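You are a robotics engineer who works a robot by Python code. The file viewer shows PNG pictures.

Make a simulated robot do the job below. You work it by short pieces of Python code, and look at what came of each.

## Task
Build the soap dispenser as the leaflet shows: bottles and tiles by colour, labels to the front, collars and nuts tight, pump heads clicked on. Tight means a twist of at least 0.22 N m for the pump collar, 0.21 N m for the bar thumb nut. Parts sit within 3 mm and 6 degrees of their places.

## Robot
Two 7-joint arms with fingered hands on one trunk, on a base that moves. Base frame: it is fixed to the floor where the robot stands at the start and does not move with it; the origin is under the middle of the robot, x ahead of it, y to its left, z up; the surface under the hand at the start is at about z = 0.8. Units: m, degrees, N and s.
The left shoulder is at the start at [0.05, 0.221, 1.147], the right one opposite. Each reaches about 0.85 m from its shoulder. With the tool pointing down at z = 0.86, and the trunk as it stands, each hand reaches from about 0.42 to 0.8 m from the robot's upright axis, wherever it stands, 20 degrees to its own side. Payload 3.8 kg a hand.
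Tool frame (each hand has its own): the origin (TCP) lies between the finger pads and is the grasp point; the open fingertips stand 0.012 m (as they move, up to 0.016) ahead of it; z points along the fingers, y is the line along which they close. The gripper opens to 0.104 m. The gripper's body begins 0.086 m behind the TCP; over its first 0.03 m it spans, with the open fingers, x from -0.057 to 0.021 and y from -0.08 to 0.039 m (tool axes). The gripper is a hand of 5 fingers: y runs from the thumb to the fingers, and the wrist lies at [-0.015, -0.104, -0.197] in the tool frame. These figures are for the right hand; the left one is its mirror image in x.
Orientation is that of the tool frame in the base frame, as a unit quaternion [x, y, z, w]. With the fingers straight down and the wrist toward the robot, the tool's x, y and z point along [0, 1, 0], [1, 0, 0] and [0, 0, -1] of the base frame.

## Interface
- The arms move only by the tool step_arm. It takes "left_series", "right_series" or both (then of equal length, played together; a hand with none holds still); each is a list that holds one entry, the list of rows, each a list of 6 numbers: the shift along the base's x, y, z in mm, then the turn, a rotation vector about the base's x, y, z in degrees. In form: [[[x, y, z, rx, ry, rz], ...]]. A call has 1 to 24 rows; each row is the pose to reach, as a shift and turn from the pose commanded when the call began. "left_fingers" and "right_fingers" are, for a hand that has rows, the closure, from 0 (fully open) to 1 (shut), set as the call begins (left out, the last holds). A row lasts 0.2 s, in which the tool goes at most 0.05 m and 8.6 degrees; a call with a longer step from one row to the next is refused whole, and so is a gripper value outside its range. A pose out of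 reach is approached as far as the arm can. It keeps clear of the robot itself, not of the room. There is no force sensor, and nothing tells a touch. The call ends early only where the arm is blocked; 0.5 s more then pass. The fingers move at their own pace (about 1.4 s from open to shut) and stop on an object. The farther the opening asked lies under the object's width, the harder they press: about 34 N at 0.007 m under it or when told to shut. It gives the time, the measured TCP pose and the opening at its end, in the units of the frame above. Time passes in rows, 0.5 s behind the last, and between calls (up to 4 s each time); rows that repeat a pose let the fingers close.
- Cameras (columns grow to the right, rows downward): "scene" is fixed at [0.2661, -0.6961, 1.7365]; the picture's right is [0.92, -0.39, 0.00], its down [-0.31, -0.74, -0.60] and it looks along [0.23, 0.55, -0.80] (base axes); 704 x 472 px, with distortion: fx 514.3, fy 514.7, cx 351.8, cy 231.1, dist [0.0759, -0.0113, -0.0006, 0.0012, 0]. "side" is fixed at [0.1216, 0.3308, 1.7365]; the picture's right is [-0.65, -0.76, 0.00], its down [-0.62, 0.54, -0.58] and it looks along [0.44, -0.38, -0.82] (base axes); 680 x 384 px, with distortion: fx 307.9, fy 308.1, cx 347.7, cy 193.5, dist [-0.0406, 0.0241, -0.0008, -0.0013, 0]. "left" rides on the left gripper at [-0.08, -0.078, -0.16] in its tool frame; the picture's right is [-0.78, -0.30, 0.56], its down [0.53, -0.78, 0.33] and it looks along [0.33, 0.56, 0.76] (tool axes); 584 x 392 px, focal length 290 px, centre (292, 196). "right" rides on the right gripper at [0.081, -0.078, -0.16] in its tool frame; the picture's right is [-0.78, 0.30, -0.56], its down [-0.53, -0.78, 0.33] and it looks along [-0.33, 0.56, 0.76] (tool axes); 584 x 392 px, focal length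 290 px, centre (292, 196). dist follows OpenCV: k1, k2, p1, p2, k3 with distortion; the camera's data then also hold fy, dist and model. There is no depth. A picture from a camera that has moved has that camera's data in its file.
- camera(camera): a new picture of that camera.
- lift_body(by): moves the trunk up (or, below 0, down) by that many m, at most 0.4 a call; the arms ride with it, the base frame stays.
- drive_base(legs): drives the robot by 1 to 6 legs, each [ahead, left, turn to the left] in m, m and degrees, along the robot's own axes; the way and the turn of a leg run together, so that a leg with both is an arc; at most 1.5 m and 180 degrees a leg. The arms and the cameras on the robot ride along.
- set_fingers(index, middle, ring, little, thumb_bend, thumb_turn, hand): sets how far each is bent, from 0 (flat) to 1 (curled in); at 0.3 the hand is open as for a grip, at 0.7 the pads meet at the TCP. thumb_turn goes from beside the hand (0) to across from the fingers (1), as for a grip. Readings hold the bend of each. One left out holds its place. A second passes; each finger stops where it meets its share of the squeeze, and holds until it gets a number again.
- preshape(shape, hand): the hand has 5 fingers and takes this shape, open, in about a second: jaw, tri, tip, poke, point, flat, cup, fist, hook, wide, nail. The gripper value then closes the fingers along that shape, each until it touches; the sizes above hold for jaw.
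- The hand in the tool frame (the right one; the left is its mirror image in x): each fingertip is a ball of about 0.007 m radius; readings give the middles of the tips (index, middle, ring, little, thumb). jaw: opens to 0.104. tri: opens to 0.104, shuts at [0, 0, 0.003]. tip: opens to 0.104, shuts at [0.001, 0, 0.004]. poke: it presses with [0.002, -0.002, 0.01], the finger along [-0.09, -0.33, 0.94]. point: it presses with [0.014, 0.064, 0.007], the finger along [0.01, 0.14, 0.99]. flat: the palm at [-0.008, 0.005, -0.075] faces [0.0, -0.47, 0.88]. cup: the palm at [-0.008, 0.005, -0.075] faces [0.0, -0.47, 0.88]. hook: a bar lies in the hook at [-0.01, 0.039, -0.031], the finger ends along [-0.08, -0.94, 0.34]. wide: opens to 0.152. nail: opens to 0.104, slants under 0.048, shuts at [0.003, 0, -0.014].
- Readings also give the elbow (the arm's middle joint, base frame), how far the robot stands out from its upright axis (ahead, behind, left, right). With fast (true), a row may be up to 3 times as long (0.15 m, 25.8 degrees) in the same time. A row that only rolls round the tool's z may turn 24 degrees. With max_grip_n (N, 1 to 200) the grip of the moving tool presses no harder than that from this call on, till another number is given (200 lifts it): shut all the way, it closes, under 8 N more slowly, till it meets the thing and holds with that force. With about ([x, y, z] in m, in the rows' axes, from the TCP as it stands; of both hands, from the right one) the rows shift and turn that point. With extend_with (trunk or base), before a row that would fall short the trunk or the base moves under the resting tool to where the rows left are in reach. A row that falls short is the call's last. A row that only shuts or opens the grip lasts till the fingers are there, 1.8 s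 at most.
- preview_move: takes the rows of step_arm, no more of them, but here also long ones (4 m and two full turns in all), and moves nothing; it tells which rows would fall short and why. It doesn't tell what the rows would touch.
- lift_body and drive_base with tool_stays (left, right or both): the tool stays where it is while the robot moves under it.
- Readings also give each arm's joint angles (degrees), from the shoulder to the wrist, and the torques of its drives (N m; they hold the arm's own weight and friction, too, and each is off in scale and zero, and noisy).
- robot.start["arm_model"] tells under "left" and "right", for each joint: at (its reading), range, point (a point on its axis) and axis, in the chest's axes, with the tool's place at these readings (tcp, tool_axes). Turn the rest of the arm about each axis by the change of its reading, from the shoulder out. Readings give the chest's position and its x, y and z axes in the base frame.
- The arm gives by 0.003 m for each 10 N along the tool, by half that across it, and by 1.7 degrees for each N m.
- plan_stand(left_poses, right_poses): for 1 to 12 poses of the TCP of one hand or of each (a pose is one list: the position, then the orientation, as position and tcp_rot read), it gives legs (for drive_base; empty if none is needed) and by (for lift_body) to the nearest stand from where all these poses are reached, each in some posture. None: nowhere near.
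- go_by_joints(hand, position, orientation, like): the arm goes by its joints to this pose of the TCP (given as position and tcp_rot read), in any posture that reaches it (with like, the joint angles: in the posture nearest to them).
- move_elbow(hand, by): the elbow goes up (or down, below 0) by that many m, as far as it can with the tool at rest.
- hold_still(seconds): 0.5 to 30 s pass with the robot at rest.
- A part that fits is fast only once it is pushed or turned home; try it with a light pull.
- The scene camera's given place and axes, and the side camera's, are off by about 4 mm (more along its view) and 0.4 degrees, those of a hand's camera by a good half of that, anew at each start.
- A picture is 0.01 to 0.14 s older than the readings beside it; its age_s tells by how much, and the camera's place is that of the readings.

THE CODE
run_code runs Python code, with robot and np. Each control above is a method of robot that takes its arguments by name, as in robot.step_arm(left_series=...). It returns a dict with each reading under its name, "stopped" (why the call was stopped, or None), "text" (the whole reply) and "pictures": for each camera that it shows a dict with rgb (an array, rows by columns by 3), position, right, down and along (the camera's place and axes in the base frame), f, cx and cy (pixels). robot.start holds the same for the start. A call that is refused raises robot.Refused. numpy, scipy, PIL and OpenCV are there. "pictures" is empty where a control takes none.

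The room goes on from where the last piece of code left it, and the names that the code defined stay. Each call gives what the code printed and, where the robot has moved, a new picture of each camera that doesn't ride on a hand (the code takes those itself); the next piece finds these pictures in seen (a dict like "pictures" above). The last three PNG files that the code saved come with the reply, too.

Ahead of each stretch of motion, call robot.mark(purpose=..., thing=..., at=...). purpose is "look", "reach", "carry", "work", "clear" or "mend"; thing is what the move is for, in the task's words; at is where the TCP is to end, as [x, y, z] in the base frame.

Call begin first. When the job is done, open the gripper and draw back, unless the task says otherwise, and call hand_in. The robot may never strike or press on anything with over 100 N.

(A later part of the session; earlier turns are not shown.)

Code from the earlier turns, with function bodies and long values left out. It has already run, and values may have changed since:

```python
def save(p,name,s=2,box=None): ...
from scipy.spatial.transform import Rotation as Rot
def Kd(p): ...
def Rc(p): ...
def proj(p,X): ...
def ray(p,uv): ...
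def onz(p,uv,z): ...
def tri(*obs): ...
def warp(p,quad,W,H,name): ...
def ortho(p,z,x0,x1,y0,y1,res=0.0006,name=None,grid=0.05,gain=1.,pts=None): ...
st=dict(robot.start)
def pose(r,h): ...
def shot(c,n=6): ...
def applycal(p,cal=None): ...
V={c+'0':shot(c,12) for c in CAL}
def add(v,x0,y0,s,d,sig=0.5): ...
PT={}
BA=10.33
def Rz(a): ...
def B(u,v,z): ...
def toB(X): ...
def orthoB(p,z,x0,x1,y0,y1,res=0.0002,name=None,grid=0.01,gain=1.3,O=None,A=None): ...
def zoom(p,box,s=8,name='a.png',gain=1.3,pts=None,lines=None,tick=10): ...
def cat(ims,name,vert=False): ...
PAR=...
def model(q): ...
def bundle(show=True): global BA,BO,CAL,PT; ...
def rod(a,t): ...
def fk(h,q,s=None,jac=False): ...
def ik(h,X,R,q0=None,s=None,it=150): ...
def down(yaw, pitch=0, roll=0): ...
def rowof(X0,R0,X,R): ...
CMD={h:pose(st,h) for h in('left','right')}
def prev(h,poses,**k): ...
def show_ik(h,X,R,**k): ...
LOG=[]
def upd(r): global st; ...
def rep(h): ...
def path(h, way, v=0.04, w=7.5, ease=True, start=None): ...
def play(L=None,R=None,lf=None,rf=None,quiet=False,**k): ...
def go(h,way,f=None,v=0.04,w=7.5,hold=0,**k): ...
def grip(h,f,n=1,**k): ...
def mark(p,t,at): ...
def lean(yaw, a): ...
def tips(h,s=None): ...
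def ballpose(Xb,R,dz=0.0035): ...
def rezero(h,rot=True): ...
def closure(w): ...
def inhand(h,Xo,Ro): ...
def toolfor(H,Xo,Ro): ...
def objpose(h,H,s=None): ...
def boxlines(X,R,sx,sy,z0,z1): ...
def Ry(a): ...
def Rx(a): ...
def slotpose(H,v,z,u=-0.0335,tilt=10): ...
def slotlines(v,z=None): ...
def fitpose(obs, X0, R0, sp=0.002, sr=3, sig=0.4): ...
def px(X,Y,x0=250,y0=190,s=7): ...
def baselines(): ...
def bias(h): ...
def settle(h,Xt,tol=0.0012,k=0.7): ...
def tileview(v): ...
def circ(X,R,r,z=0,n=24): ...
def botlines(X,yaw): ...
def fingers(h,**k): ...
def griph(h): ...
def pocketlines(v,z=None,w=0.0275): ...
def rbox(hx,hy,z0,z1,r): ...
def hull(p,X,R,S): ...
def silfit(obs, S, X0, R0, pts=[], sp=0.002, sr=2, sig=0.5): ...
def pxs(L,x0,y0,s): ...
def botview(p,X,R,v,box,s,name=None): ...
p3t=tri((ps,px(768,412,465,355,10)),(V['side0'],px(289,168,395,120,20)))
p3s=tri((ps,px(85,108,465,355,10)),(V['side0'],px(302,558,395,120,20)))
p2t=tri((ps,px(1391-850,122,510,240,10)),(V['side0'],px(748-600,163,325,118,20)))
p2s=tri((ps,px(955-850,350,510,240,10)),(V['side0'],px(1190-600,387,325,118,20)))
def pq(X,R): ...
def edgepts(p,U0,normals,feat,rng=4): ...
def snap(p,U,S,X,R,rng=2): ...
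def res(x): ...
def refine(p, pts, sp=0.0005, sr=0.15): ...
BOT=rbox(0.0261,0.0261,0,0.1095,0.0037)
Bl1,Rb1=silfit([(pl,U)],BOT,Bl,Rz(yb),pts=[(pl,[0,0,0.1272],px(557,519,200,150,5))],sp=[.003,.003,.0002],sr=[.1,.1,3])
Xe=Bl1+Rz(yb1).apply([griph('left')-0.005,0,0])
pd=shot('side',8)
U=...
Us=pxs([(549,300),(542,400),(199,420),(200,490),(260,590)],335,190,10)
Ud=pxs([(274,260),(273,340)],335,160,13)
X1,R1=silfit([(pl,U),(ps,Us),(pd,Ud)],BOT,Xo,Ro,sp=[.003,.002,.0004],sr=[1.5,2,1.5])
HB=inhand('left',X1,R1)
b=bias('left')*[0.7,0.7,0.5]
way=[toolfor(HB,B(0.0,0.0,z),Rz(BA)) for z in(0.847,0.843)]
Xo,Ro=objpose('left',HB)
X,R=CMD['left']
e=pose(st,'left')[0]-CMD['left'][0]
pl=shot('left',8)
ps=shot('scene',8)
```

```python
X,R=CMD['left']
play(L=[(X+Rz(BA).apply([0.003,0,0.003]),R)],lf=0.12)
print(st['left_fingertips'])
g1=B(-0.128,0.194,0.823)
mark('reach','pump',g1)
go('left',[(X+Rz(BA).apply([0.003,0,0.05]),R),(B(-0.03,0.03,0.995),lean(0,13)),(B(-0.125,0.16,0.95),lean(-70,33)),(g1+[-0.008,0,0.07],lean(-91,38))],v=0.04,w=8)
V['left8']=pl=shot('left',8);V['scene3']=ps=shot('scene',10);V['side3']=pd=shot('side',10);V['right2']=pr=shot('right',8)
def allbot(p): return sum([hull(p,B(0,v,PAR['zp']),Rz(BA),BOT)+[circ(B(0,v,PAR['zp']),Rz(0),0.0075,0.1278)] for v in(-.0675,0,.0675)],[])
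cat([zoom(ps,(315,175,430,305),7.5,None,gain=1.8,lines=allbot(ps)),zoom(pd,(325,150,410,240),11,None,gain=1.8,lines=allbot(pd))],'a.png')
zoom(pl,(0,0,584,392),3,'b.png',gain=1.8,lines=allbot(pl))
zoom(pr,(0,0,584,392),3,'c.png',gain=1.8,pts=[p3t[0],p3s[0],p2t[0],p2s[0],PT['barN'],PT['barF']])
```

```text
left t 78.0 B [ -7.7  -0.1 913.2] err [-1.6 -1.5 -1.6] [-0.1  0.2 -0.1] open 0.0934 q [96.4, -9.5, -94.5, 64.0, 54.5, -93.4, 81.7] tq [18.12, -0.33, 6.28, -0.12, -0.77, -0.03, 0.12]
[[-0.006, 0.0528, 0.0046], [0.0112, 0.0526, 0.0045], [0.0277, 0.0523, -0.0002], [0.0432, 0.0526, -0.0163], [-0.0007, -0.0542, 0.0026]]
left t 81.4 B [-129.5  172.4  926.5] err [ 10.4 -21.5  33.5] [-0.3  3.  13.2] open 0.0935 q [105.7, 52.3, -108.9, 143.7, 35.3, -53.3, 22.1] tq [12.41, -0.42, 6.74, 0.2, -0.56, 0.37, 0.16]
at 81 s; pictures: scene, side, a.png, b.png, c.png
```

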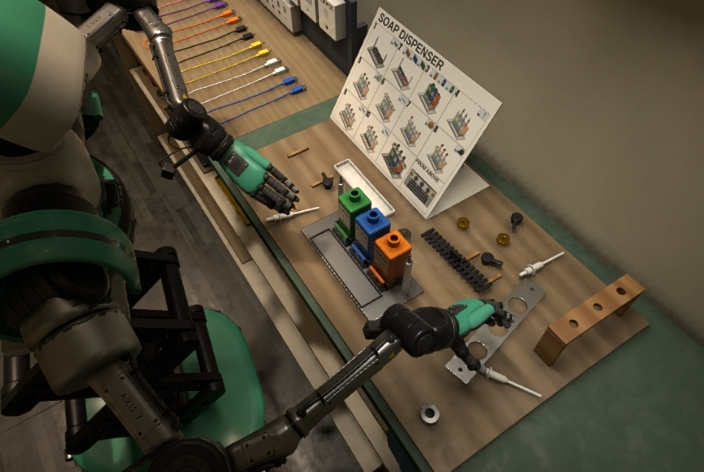

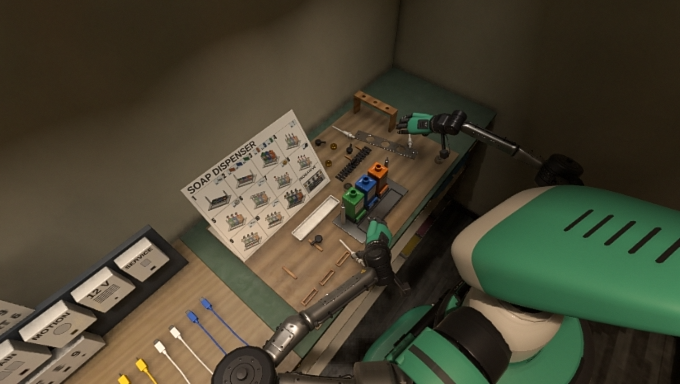

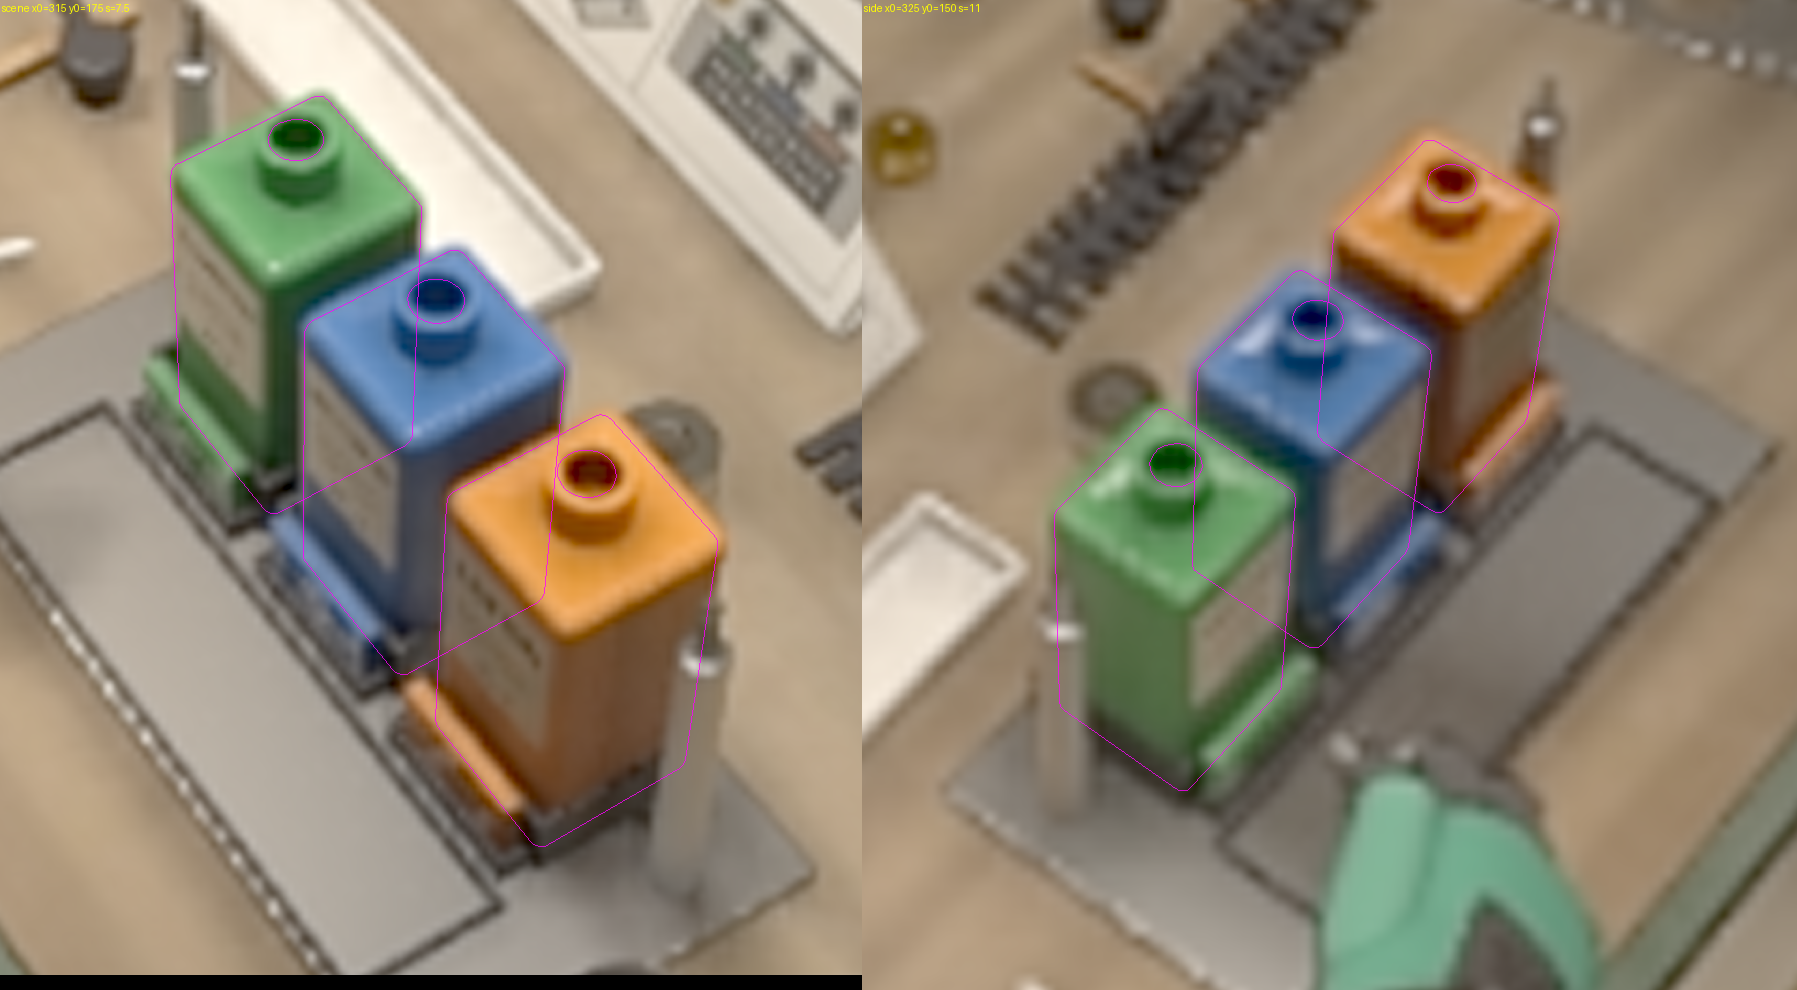

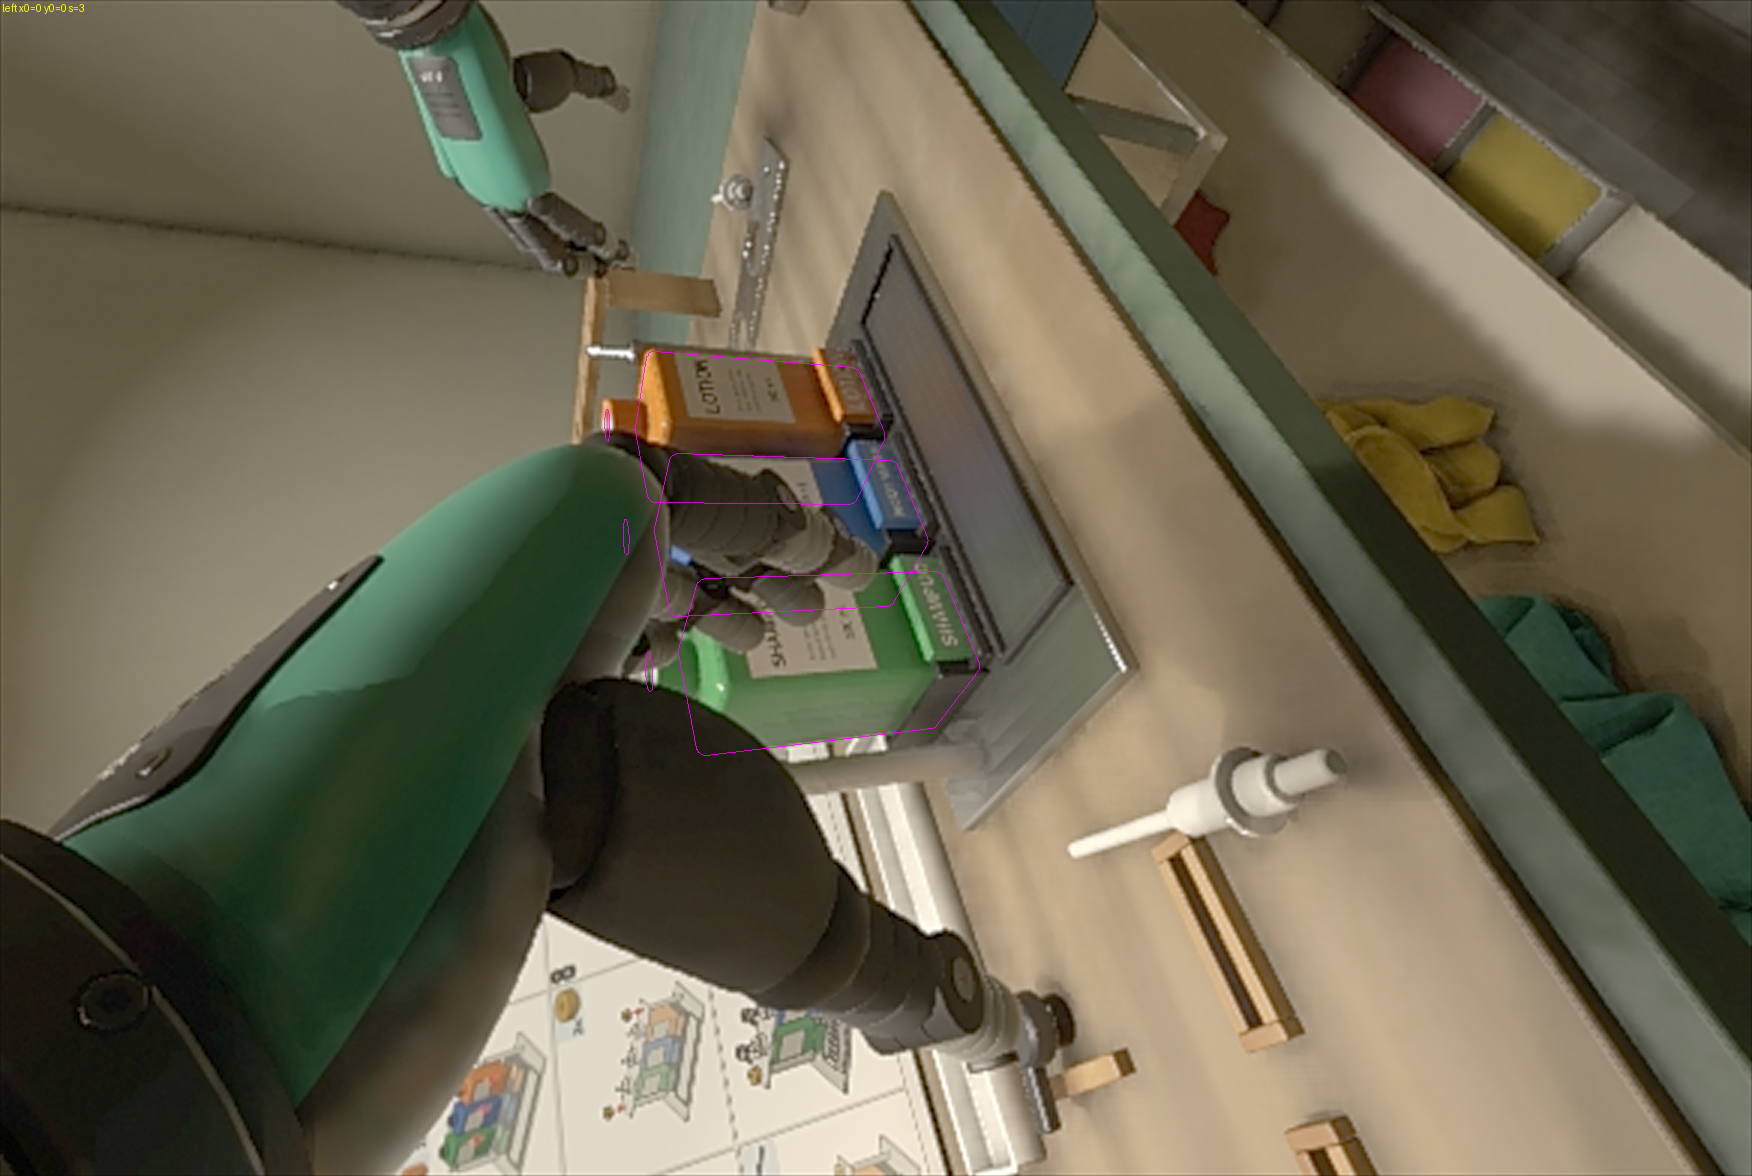

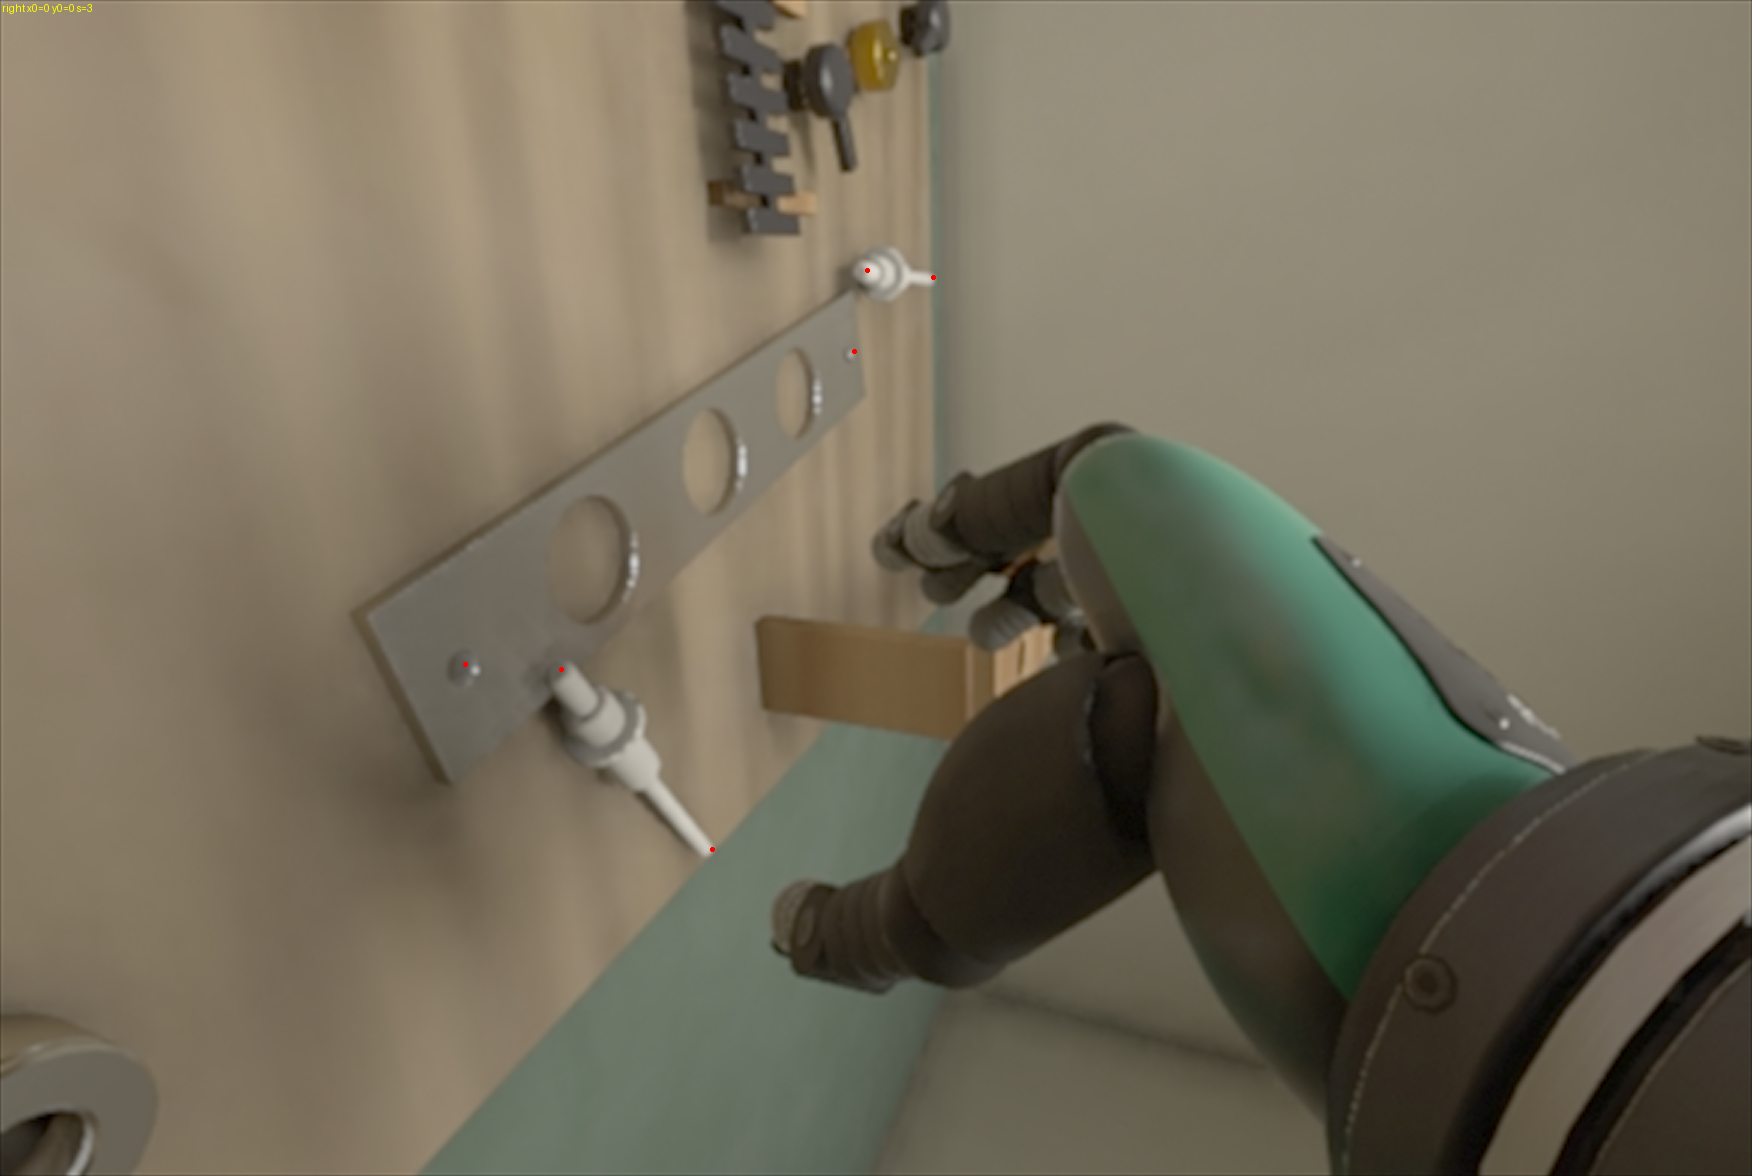

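```python
import re
r=robot.preview_move(left_series=[[[0,0,0,0,0,0]]]);print(r['text']);print(r.keys())
print(tips('left').round(4))
print({k:v for k,v in st.items() if 'tips' not in k})
```

```text
les': [105.7, 52.3, -108.9, 143.7, 35.3, -53.3, 22.1], 'left_joint torques': [12.41, -0.42, 6.74, 0.2, -0.56, 0.37, 0.16], 'left_elbow': [0.2519, 0.4351, 1.1631], 'right_position': [0.6209, -0.4305, 0.9067], 'right_tcp_rot': [0.377, 0.861, -0.137, 0.314], 'right_opening': 0.0809, 'right_shape': 'fingers', 'right_bend': [0.33, 0.33, 0.39, 0.39, 0.44, 1.0], 'right_joint angles': [42.0, 66.6, -33.2, 94.3, 54.4, -44.1, -33.4], 'right_joint torques': [8.31, 9.41, 10.25, 4.68, -0.02, 1.3, 0.28], 'right_elbow': [0.1415, -0.4837, 1.0522], 'trunk travel left (down, up)': [-0.225, 0.231], 'robot x, y, heading': [-0.0016, 0.0022, -0.2], 'stands out': [0.683, 0.316, 0.49, 0.554], 'chest position': [0.01, -0.0004, 1.1529], 'chest axes': [[0.9902, 0.0, -0.1399], [0.0, 1.0, 0.0001], [0.1399, -0.0001, 0.9902]], 'pictures': {'scene': {'position': array([ 0.2661, -0.6961,  1.7365]), 'right': array([ 0.922 , -0.3871,  0.    ]), 'down': array([-0.3092, -0.7364, -0.6017]), 'along': array([ 0.2329,  0.5548, -0.7987]), 'f': 514.3, 'cx': 351.8, 'cy': 231.1, 'fy': 514.7, 'dist': array([ 0.0759, -0.0113, -0.0006,  0.0012,  0.    ]), 'model': 'radial', 'age_s': 0.087, 'rgb': array([[[ 69, 127,  87],
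        [ 69, 128,  87],
        [ 67, 127,  85],
        ...,
        [ 54,  43,  26],
        [ 53,  42,  25],
        [ 53,  42,  25]],

       [[ 68, 126,  87],
        [ 69, 127,  86],
        [ 68, 127,  86],
        ...,
        [ 54,  43,  26],
        [ 54,  43,  27],
        [ 54,  43,  27]],

       [[ 69, 126,  86],
        [ 68, 126,  86],
        [ 68, 126,  86],
        ...,
        [ 52,  42,  26],
        [ 53,  43,  27],
        [ 53,  42,  27]],

       ...,

       [[ 60,  51,  40],
        [ 56,  47,  37],
        [ 53,  44,  34],
        ...,
        [ 54,  62,  49],
        [ 52,  61,  47],
        [ 51,  61,  46]],

       [[ 61,  51,  41],
        [ 58,  49,  39],
        [ 53,  44,  33],
        ...,
        [ 52,  60,  47],
        [ 51,  60,  46],
        [ 52,  60,  46]],

       [[ 57,  48,  39],
        [ 55,  46,  36],
        [ 56,  47,  36],
        ...,
        [ 51,  60,  47],
        [ 51,  60,  46],
        [ 53,  60,  46]]], shape=(472, 704, 3), dtype=uint8)}, 'right': {'position': array([ 0.358 , -0.2507,  1.2258]), 'right': array([ 0.2955, -0.7757,  0.5577]), 'down': array([-0.7778, -0.5342, -0.3311]), 'along': array([ 0.5548, -0.3359, -0.7611]), 'f': 289.5, 'cx': 292.0, 'cy': 196.0, 'age_s': 0.04, 'rgb': array([[[106,  84,  60],
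        [106,  83,  59],
        [106,  84,  59],
        ...,
        [ 47,  40,  24],
        [ 46,  38,  22],
        [ 45,  39,  22]],

       [[105,  84,  59],
        [104,  83,  58],
        [104,  82,  58],
        ...,
        [ 44,  38,  22],
        [ 45,  38,  22],
        [ 44,  38,  21]],

       [[103,  83,  59],
        [102,  82,  58],
        [103,  82,  57],
        ...,
        [ 45,  38,  23],
        [ 46,  39,  23],
        [ 45,  39,  24]],

       ...,

       [[ 24,  55,  39],
        [ 22,  53,  36],
        [ 21,  51,  35],
        ...,
        [ 16,  14,  10],
        [ 15,  13,   9],
        [ 16,  14,  10]],

       [[ 24,  54,  38],
        [ 23,  53,  37],
        [ 24,  53,  37],
        ...,
        [ 15,  13,   8],
        [ 15,  13,   9],
        [ 15,  13,   8]],

       [[ 24,  53,  36],
        [ 23,  53,  36],
        [ 23,  52,  36],
        ...,
        [ 17,  14,  10],
        [ 15,  13,   9],
        [ 16,  14,  10]]], shape=(392, 584, 3), dtype=uint8)}, 'left': {'position': array([0.3874, 0.0404, 1.2125]), 'right': array([-0.2963, -0.776 , -0.5568]), 'down': array([-0.7769,  0.5349, -0.3321]), 'along': array([ 0.5554,  0.3342, -0.7614]), 'f': 289.5, 'cx': 292.0, 'cy': 196.0, 'age_s': 0.028, 'rgb': array([[[ 75,  66,  49],
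        [ 75,  67,  50],
        [ 74,  66,  49],
        ...,
        [143, 120,  87],
        [142, 119,  86],
        [142, 119,  85]],

       [[ 74,  65,  48],
        [ 75,  67,  50],
        [ 73,  66,  47],
        ...,
        [143, 119,  87],
        [141, 119,  86],
        [140, 118,  84]],

       [[ 75,  66,  49],
        [ 75,  67,  49],
        [ 74,  66,  47],
        ...,
        [141, 118,  85],
        [139, 116,  83],
        [137, 115,  81]],

       ...,

       [[ 56,  37,  21],
        [ 56,  37,  22],
        [ 54,  38,  25],
        ...,
        [ 32,  66,  45],
        [ 31,  65,  44],
        [ 31,  65,  45]],

       [[ 55,  36,  20],
        [ 56,  37,  21],
        [ 56,  39,  24],
        ...,
        [ 33,  68,  47],
        [ 34,  69,  49],
        [ 32,  68,  48]],

       [[ 56,  37,  21],
        [ 55,  36,  19],
        [ 56,  37,  21],
        ...,
        [ 34,  71,  49],
        [ 35,  72,  51],
        [ 36,  72,  52]]], shape=(392, 584, 3), dtype=uint8)}, 'side': {'position': array([0.1216, 0.3308, 1.7365]), 'right': array([-0.6545, -0.7561,  0.    ]), 'down': array([-0.6183,  0.5353, -0.5754]), 'along': array([ 0.4351, -0.3766, -0.8178]), 'f': 307.9, 'cx': 347.7, 'cy': 193.5, 'fy': 308.1, 'dist': array([-0.0406,  0.0241, -0.0008, -0.0013,  0.    ]), 'model': 'radial', 'age_s': 0.1, 'rgb': array([[[ 48,  39,  25],
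        [ 47,  38,  24],
        [ 49,  40,  26],
        ...,
        [ 41,  33,  21],
        [ 41,  32,  20],
        [ 42,  34,  21]],

       [[ 47,  39,  26],
        [ 48,  40,  25],
        [ 48,  39,  25],
        ...,
        [ 41,  33,  19],
        [ 42,  34,  20],
        [ 42,  34,  20]],

       [[ 47,  40,  26],
        [ 47,  39,  25],
        [ 47,  40,  25],
        ...,
        [ 43,  34,  21],
        [ 41,  33,  19],
        [ 44,  34,  20]],

       ...,

       [[143, 125, 106],
        [146, 128, 108],
        [147, 128, 108],
        ...,
        [  8,   5,   2],
        [  7,   4,   2],
        [  8,   6,   3]],

       [[146, 127, 108],
        [147, 128, 107],
        [148, 128, 108],
        ...,
        [ 10,   5,   3],
        [  9,   6,   3],
        [  8,   6,   2]],

       [[146, 126, 106],
        [147, 128, 107],
        [146, 126, 107],
        ...,
        [  8,   3,   2],
        [  8,   3,   1],
        [  8,   4,   2]]], shape=(384, 680, 3), dtype=uint8)}}, 'arm_model': {'left': {'at': [66.79, 34.33, -37.17, 125.25, 45.07, -115.15, 54.07], 'range': [[-66.0, 170.0], [-23.0, 147.0], [-147.0, 147.0], [2.0, 144.0], [-164.0, 164.0], [-115.0, 115.0], [-172.0, 172.0]], 'point': [[0.0397, 0.1521, 0.0002], [0.0397, 0.2212, 0.0002], [0.1062, 0.2706, -0.0283], [0.2799, 0.3711, -0.0771], [0.3167, 0.2993, -0.0038], [0.3332, 0.1358, 0.1471], [0.3722, 0.1358, 0.1082]], 'axis': [[0.0, -1.0, 0.0001], [0.3939, 0.0, 0.9191], [-0.759, -0.5639, 0.3253], [0.175, -0.6581, -0.7323], [-0.074, 0.7329, -0.6763], [-0.5714, -0.5869, -0.5735], [-0.7083, -0.0001, 0.7059]], 'slides': [False, False, False, False, False, False, False], 'tcp': [0.4644, 0.1208, -0.0335], 'tool_axes': [[-0.0002, 1.0, 0.0], [0.99, 0.0002, 0.1409], [0.1409, 0.0, -0.99]]}, 'right': {'at':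 [13.86, 84.44, 18.6, 127.59, 78.35, -82.91, 35.98], 'range': [[-66.0, 170.0], [-23.0, 147.0], [-147.0, 147.0], [2.0, 144.0], [-164.0, 164.0], [-115.0, 115.0], [-172.0, 172.0]], 'point': [[0.0397, -0.152, 0.0002], [0.0397, -0.221, 0.0002], [0.0417, -0.3082, -0.008], [0.0715, -0.5126, -0.0114], [0.1559, -0.4753, 0.0466], [0.3019, -0.3454, 0.154], [0.3409, -0.3454, 0.1152]], 'axis': [[0.0, -1.0, 0.0001], [-0.9708, 0.0, -0.2397], [0.0232, -0.9953, -0.094], [-0.5358, -0.0918, 0.8393], [0.6546, 0.5827, 0.4816], [0.4141, -0.8094, 0.4164], [0.7084, -0.0007, -0.7058]], 'slides': [False, False, False, False, False, False, False], 'tcp': [0.4332, -0.3305, -0.0265], 'tool_axes': [[0.0007, 1.0, -0.0002], [0.99, -0.0007, 0.1409], [0.1409, -0.0003, -0.99]]}}, "left joints allow a turn about the tool's z of": [230.0, 0.0], "right joints allow a turn about the tool's z of": [240.0, -160.0], 'left hand out of reach, approached as far as the arm can': 'row 14 (row 14: joint 4 at its end (1 is at the shoulder); short by 0.017 m and 5.0 degrees)'}
at 81 s; pictures: scene, side
```

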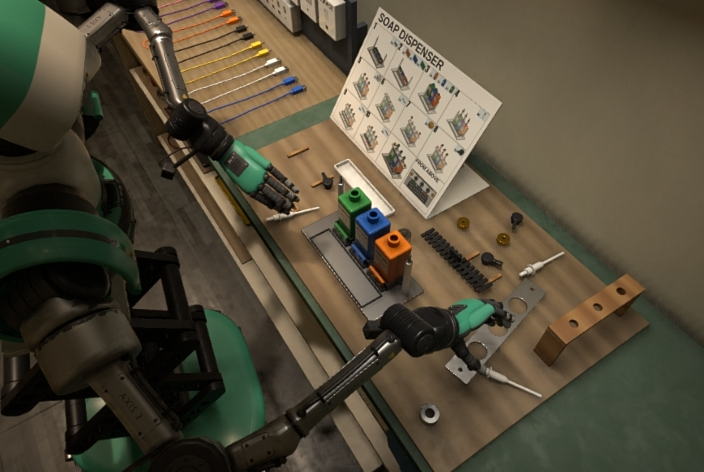

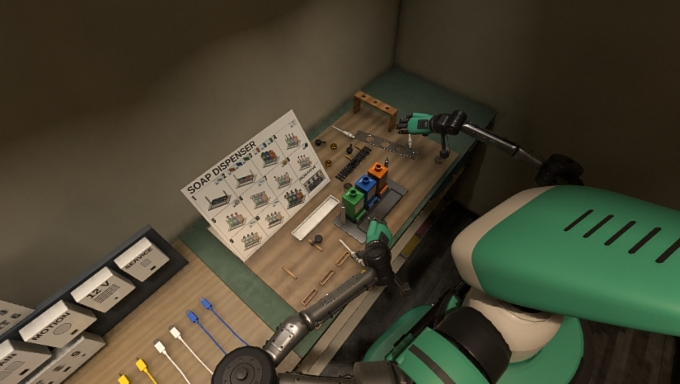

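```python
st.pop('pictures',None);st.pop('arm_model',None);st.pop('text',None)
for k in [k for k in st if 'out of reach' in k]: st.pop(k)
KNOWN=set(st)
def upd(r):
    global st
    for k in r:
        if k not in KNOWN and k not in('pictures','text'): print('NOTE',k,':',r[k])
    st={**st,**{k:v for k,v in r.items() if k in KNOWN}}
    st['short']=[k for k in r if 'out of reach' in k]
    LOG.append(dict(st))
    if r.get('stopped'): print('STOPPED:',r['stopped'])
    return r
def play(L=None,R=None,lf=None,rf=None,quiet=False,**k):
    seq={'left':L,'right':R}; seq={h:list(s) for h,s in seq.items() if s}
    n=max(len(s) for s in seq.values())
    for h in seq: seq[h]+=[seq[h][-1]]*(n-len(seq[h]))
    i=0;nc=int(np.ceil(n/24));m=int(np.ceil(n/nc))
    while i<n:
        a=dict(k)
        for h in seq: a[h+'_series']=[[rowof(*CMD[h],X,Q) for X,Q in seq[h][i:i+m]]]
        if i==0:
            if lf is not None:a['left_fingers']=float(lf)
            if rf is not None:a['right_fingers']=float(rf)
        r=upd(robot.step_arm(**a)); i+=m
        for h in seq: CMD[h]=seq[h][min(i,n)-1]
        if r['stopped'] or st['short']:
            for h in seq: CMD[h]=pose(st,h)
            raise RuntimeError('move ended early')
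    if not quiet:
        for h in seq: rep(h)
    return r
r=robot.preview_move(left_series=[[[0,0,0,0,0,0]]]);print(r['text'])
print(tips('left').round(4))
CMD['left']=pose(st,'left')
def prev(h,poses,**k):
    rows=[rowof(*CMD[h],X,R) for X,R in poses]
    r=robot.preview_move(**{h+'_series':[rows]},**k); print(r['text'].split('\n')[0])
prev('left',[(g1+[0,0,0.04],lean(-88,33)),(g1,lean(-91,38))])
prev('left',[(g1+[0,0,0.04],lean(-88,30)),(g1,lean(-91,33)),(g1+[0,0,0.04],lean(-88,30))])
```

```text
every row is in reach
left fingertips at the last pose, as now bent (base frame): [[0.402, -0.02, 0.921], [0.416, -0.017, 0.931], [0.427, -0.015, 0.944], [0.43, -0.013, 0.966], [0.384, 0.085, 0.926]]
[[ 0.4017 -0.0203  0.9193]
 [ 0.4154 -0.0171  0.9292]
 [ 0.4259 -0.0146  0.9425]
 [ 0.4293 -0.0141  0.9646]
 [ 0.3823  0.085   0.924 ]]
every row is in reach
every row is in reach
at 81 s; pictures: scene, side
```

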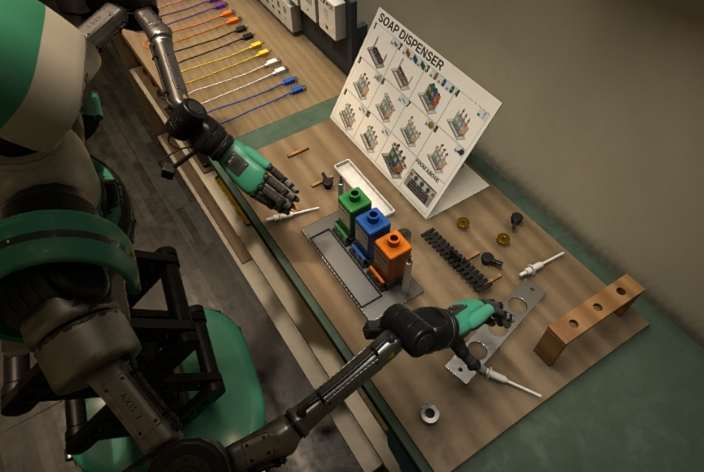

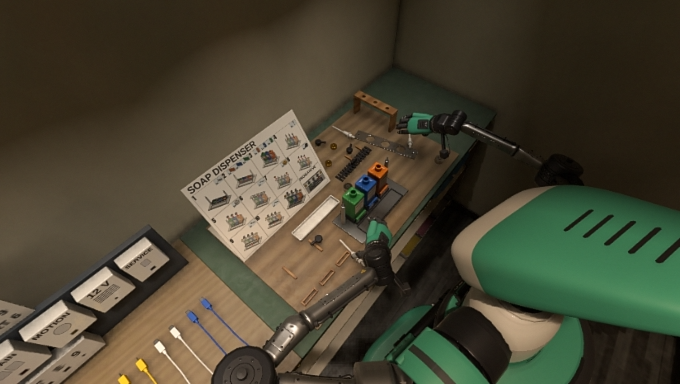

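```python
CMD['left']=(CMD['left'][0]+[0.0008,0,0.0016],CMD['left'][1])
add('left8',0,0,3,dict(p1tip=(1070,852),p1stem=(1333,766),p1fl=(1250,792),plNL=(1126,668),plNR=(885,192),studR=(587,351),plFL=(965,822),hbNR=(1187,835),hbFL=(1249,1050)),0.8)
add('left0',230,190,5,dict(p1stem=(1377,805),p1fl=(1283,653)))
add('left7',0,0,2.5,dict(p1tip=(722,411),p1stem=(757,205),p1fl=(749,254),col3=(992,122),plNL=(693,322),head1=(752,485)),0.9)
add('right2',0,0,3,dict(p3stem=(563,671),p3tip=(707,852),p3fl=(605,730),p2stem=(866,270),p2tip=(933,280),barN=(466,667),barF=(853,353),nut2=(891,55)),0.9)
add('scene0',465,355,10,dict(p3tip=(768,412),p3stem=(85,108),p3fl=(247,175)))
add('scene0',510,240,10,dict(p2tip=(541,122),p2stem=(105,350),p2fl=(212,295)))
add('side0',395,120,20,dict(p3tip=(289,168),p3stem=(302,558)))
add('side0',325,118,20,dict(p2tip=(148,163),p2stem=(590,387)))
add('scene3',315,175,7.5,dict(nG=(297,138),nB=(437,298),nO=(591,470)))
add('side3',325,150,11,dict(nG=(312,461),nB=(453,318),nO=(587,181)))
add('left8',0,0,3,dict(nO=(605,423)),1)
bundle(False)
for k in 'p1tip p1fl p1stem p3tip p3fl p3stem p2tip p2stem nG nB nO barN barF col1 col2 col3'.split(): print(k,PT[k],toB(PT[k]))
for i in '123':
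    d=PT['p%sstem'%i]-PT['p%stip'%i];print(np.linalg.norm(d),np.degrees(np.arctan2(d[1],d[0])),np.degrees(np.arcsin(d[2]/np.linalg.norm(d))))
print(np.linalg.norm(PT['p1stem']-PT['p1fl']),np.linalg.norm(PT['p3stem']-PT['p3fl']))
```

```text
scene [-2.2 -2.   4.9] [-0.31  0.13 -0.15]
side [ 0.5 -0.8  3.5] [-0.01  0.31  0.09]
left [ 1.5 -2.   2.9] [0.01 0.11 0.1 ]
right [-0.3  0.2 -5.7] [0.18 0.07 0.09]
left0 rms 0.33 [('gFL', [-1.1, 0.9]), ('gNR', [0.4, -1.5])]
right0 rms 0.55 [('gNR', [-0.2, -2.2]), ('bNR', [-0.7, -1.6]), ('oNL', [0.4, -1.4]), ('plNR', [-1.1, -0.4])]
scene0 rms 0.28 [('plFR', [0.2, -1.0])]
side0 rms 0.27 []
left1 rms 0.35 []
side1 rms 0.25 []
left2 rms 0.20 []
left4 rms 0.67 [('bFR', [-0.4, -1.0]), ('oNL', [0.4, 1.4])]
left5 rms 0.61 [('bNL', [1.1, -0.6]), ('leaf', [-1.9, -0.8])]
scene2 rms 0.12 []
side2 rms 0.15 []
right1 rms 0.48 [('frFR', [1.3, -0.2]), ('gFL', [-1.2, 0.5]), ('nut1', [1.1, -0.5])]
left6 rms 0.37 [('leaf', [-0.2, 1.0])]
left8 rms 0.95 [('p1tip', [1.4, 0.4]), ('plNR', [-1.4, -0.3]), ('plFL', [-0.1, 2.9]), ('hbNR', [-1.3, -1.0])]
left7 rms 0.47 []
right2 rms 0.32 []
scene3 rms 0.06 []
side3 rms 0.13 []
{'bx': 0.551, 'by': -0.115, 'ba': 10.2714, 'zp': 0.8153, 'zw': 0.8402, 'zs': 0.8238, 'zf': 0.8203, 'zsh': 0.9261, 'zst': 0.9486, 'pitch': 0.0675, 'hw': 0.03, 'post': 0.1197, 'plF': 0.0347, 'plN': -0.0962, 'plW': 0.1383, 'frF': -0.045, 'frN': -0.0945, 'frW': 0.1024, 'sN': -0.0396, 'sW': 0.0272}
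p1tip [0.4919 0.0509 0.8132] [-0.0286  0.1738  0.8132]
p1fl [0.3969 0.0524 0.822 ] [-0.1218  0.1922  0.822 ]
p1stem [0.3677 0.0534 0.8248] [-0.1504  0.1983  0.8248]
p3tip [ 0.7031 -0.5159  0.812 ] [ 0.0782 -0.4217  0.812 ]
p3fl [ 0.638  -0.4466  0.8206] [ 0.0264 -0.3419  0.8206]
p3stem [ 0.6176 -0.4244  0.8238] [ 0.0103 -0.3163  0.8238]
p2tip [ 0.9331 -0.2739  0.8122] [ 0.3477 -0.2246  0.8122]
p2stem [ 0.8083 -0.2919  0.8245] [ 0.2216 -0.22    0.8245]
nG [ 0.5394 -0.0486  0.9444] [0.0004 0.0673 0.9444]
nB [ 0.5515 -0.1144  0.944 ] [0.0006 0.0004 0.944 ]
nO [ 0.5638 -0.1817  0.9447] [ 0.0007 -0.068   0.9447]
barN [ 0.5951 -0.4188  0.8151] [-0.0108 -0.3068  0.8151]
barF [ 0.8162 -0.3254  0.8159] [ 0.2234 -0.2544  0.8159]
col1 [ 0.6318 -0.1055  0.8293] [ 0.0812 -0.0051  0.8293]
col2 [ 0.5017 -0.4705  0.827 ] [-0.1119 -0.3411  0.827 ]
col3 [0.3579 0.2013 0.8278] [-0.1336  0.3456  0.8278]
0.12476687021721358 178.85773795059671 5.370722019918757
0.12676030828692966 -171.7865746615873 5.52596738913859
0.12583455474368876 133.06707062102637 5.358365456343462
0.0294048464798607 0.030351260653394656
at 81 s; pictures: none, as the robot has not moved
```

```python
def pumpframe(tip,stem,yaw_y):
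    a=(stem-tip)/np.linalg.norm(stem-tip); y=np.cross(a,[0,0,1]);y/=np.linalg.norm(y)
    if y@Rz(yaw_y).apply([1,0,0])<0:y=-y
    return stem-a*0.0297,Rot.from_matrix(np.array([np.cross(y,a),y,a]).T),np.degrees(np.arctan2(y[1],y[0]))
PROF=[(-0.0953,0.0025),(-0.035,0.0025),(-0.026,0.007),(-0.0012,0.007),(-0.0012,0.0115),(0.0012,0.0115),(0.0012,0.0068),(0.0135,0.0068),(0.0135,0.0038),(0.0297,0.0038)]
def pumplines(p,X,R):
    a=R.apply([0,0,1]); n=np.cross(a,X-p['position']);n/=np.linalg.norm(n)
    return [[X+a*z+s*n*r for z,r in PROF] for s in(1,-1)]+[circ(X,R,0.0115),circ(X,R,0.0038,0.0297),circ(X,R,0.0025,-0.0953)]
F1,Q1,y1=pumpframe(PT['p1tip'],PT['p1stem'],-90);F3,Q3,y3=pumpframe(PT['p3tip'],PT['p3stem'],45)
RL=lean(y1,35);RR=lean(y3,-40)
XL=ballpose(F1+Q1.apply([0,0,0.009]),RL)+RL.apply([0,0.001,0]);XR=ballpose(F3+Q3.apply([0,0,0.009]),RR)+RR.apply([0,0.001,0])
print(y1,y3,XL,XR)
mark('reach','two pumps',XL)
upd(robot.preshape(shape='tip',hand='left'));upd(robot.preshape(shape='tip',hand='right'))
L=path('left',[(XL+[0.002,0,0.05],lean(y1+3,33)),(XL+[0,0,0.018],RL)],v=0.018,w=4)
R_=path('right',[(XR+[0,0,0.018],RR)],v=0.018)
play(L=L,R=R_,lf=0.64,rf=0.64,max_grip_n=14)
pl=shot('left',8);pr=shot('right',8)
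cat([zoom(pl,(230,170,400,330),5,None,gain=1.6,lines=pumplines(pl,F1,Q1),pts=tips('left')[[0,4]]),zoom(pr,(184,170,354,330),5,None,gain=1.6,lines=pumplines(pr,F3,Q3),pts=tips('right')[[0,4]])],'a.png')
print(st['left_fingertips'],st['right_fingertips'])
```

```text
-91.1422620494033 43.06707062102637 [0.3863 0.052  0.8258] [ 0.6308 -0.4371  0.8245]
left t 85.2 B [-131.8  193.3  845.3] err [ 0.6 -0.3  1.5] [-0.3  0.1  0.1] open 0.0341 q [96.3, 59.9, -117.6, 138.0, 25.9, -33.0, 6.4] tq [11.19, -0.23, 6.42, 1.86, -0.23, 0.69, 0.1]
right t 85.2 B [  21.3 -331.4  844.6] err [ 0.3 -0.1  2.1] [-0.  -0.   0.1] open 0.0381 q [39.3, 61.8, -35.6, 86.8, 52.5, -36.7, -36.9] tq [8.48, 9.26, 9.8, 5.37, 0.01, 1.29, 0.28]
[[0.0, 0.0242, 0.0048], [0.0087, -0.0045, -0.0472], [0.0248, -0.0067, -0.0546], [0.0364, -0.0085, -0.0624], [0.0003, -0.0265, 0.0035]] [[0.0007, 0.0259, 0.0038], [-0.0092, -0.0037, -0.047], [-0.025, -0.0064, -0.0553], [-0.037, -0.0094, -0.0608], [0.0, -0.0255, 0.0026]]
at 85 s; pictures: scene, side, a.png
```

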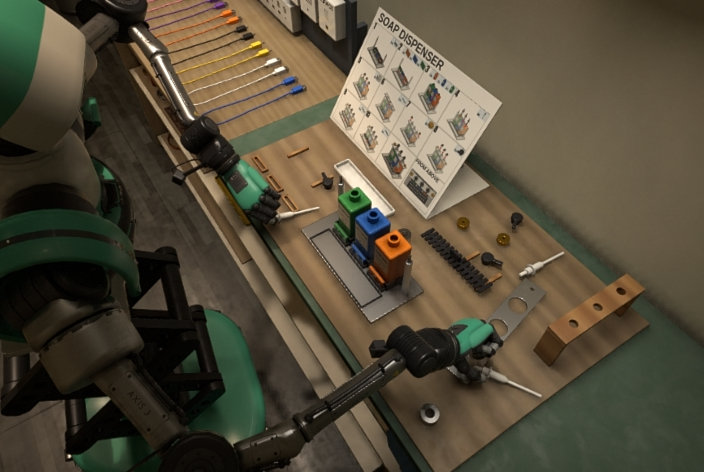

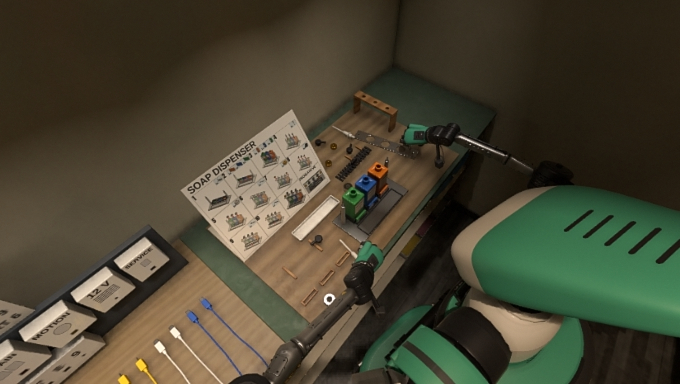

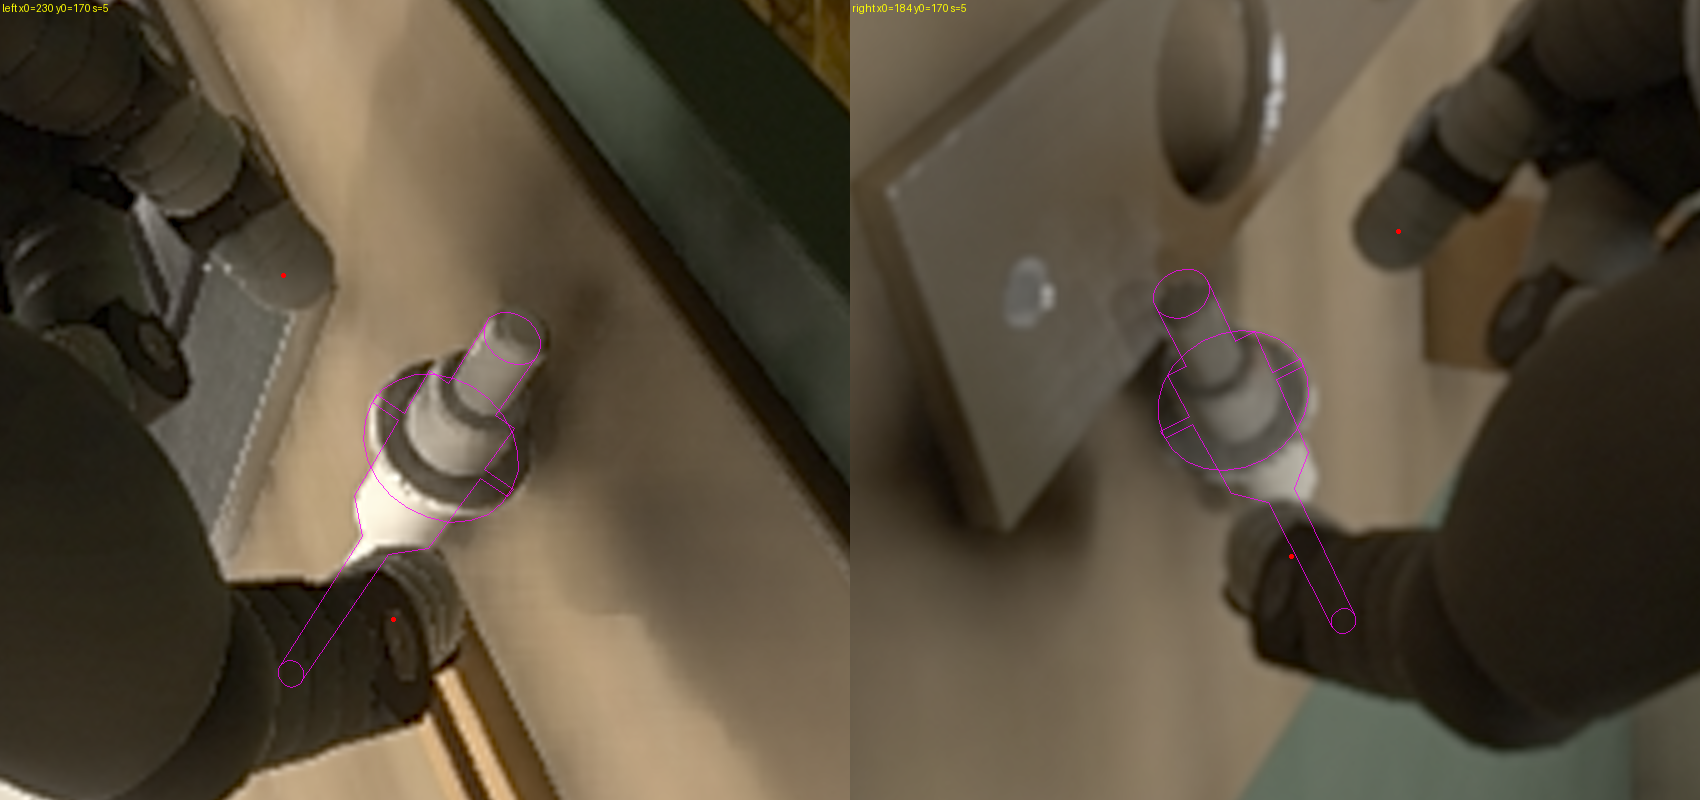

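```python
L=path('left',[(XL+[-0.001,0,-0.001],RL)],v=0.009);R_=path('right',[(XR+[0,0,-0.0008],RR)],v=0.009)
play(L=L,R=R_)
print(tips('left')[[0,4]],F1+Q1.apply([0,0,0.009]));print(tips('right')[[0,4]],F3+Q3.apply([0,0,0.009]))
```

```text
left t 86.5 B [-134.3  194.8  825.9] err [-1.2  0.8  1.1] [-0.4  0.1  0.2] open 0.0353 q [94.4, 58.9, -119.2, 136.5, 20.4, -32.1, 9.7] tq [10.7, -0.02, 6.1, 2.49, -0.37, 0.7, 0.12]
right t 86.5 B [  20.6 -330.2  826.9] err [-0.6  0.9  3.2] [-0.1 -0.2  0.2] open 0.038 q [38.3, 61.0, -36.0, 85.5, 51.7, -34.7, -37.0] tq [7.18, 8.83, 8.51, 4.5, 0.07, 1.01, 0.26]
[[0.3864 0.0285 0.8221]
 [0.3858 0.0797 0.8233]] [0.3883 0.053  0.8229]
[[ 0.6507 -0.4201  0.8243]
 [ 0.6128 -0.4549  0.8249]] [ 0.6316 -0.4395  0.8218]
at 86 s; pictures: scene, side
```

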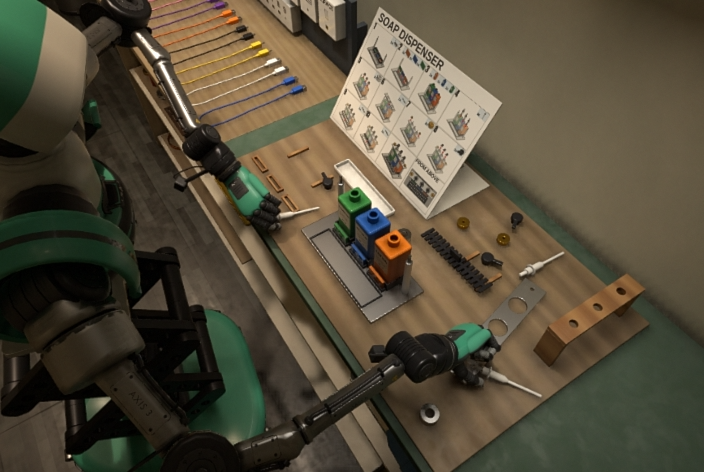

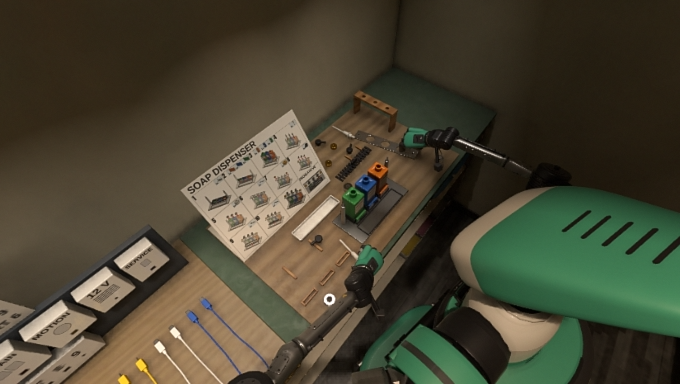

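```python
pl=shot('left',8);pr=shot('right',8);ps=shot('scene',8)
cat([zoom(pl,(230,170,400,330),5,None,gain=1.8,pts=tips('left')[[0,4]]),zoom(pr,(184,170,354,330),5,None,gain=2.2,pts=tips('right')[[0,4]])],'a.png')
zoom(ps,(420,320,550,410),10,'b.png',gain=2.2,pts=tips('right')[[0,4]])
```

```text
at 86 s; pictures: a.png, b.png
```

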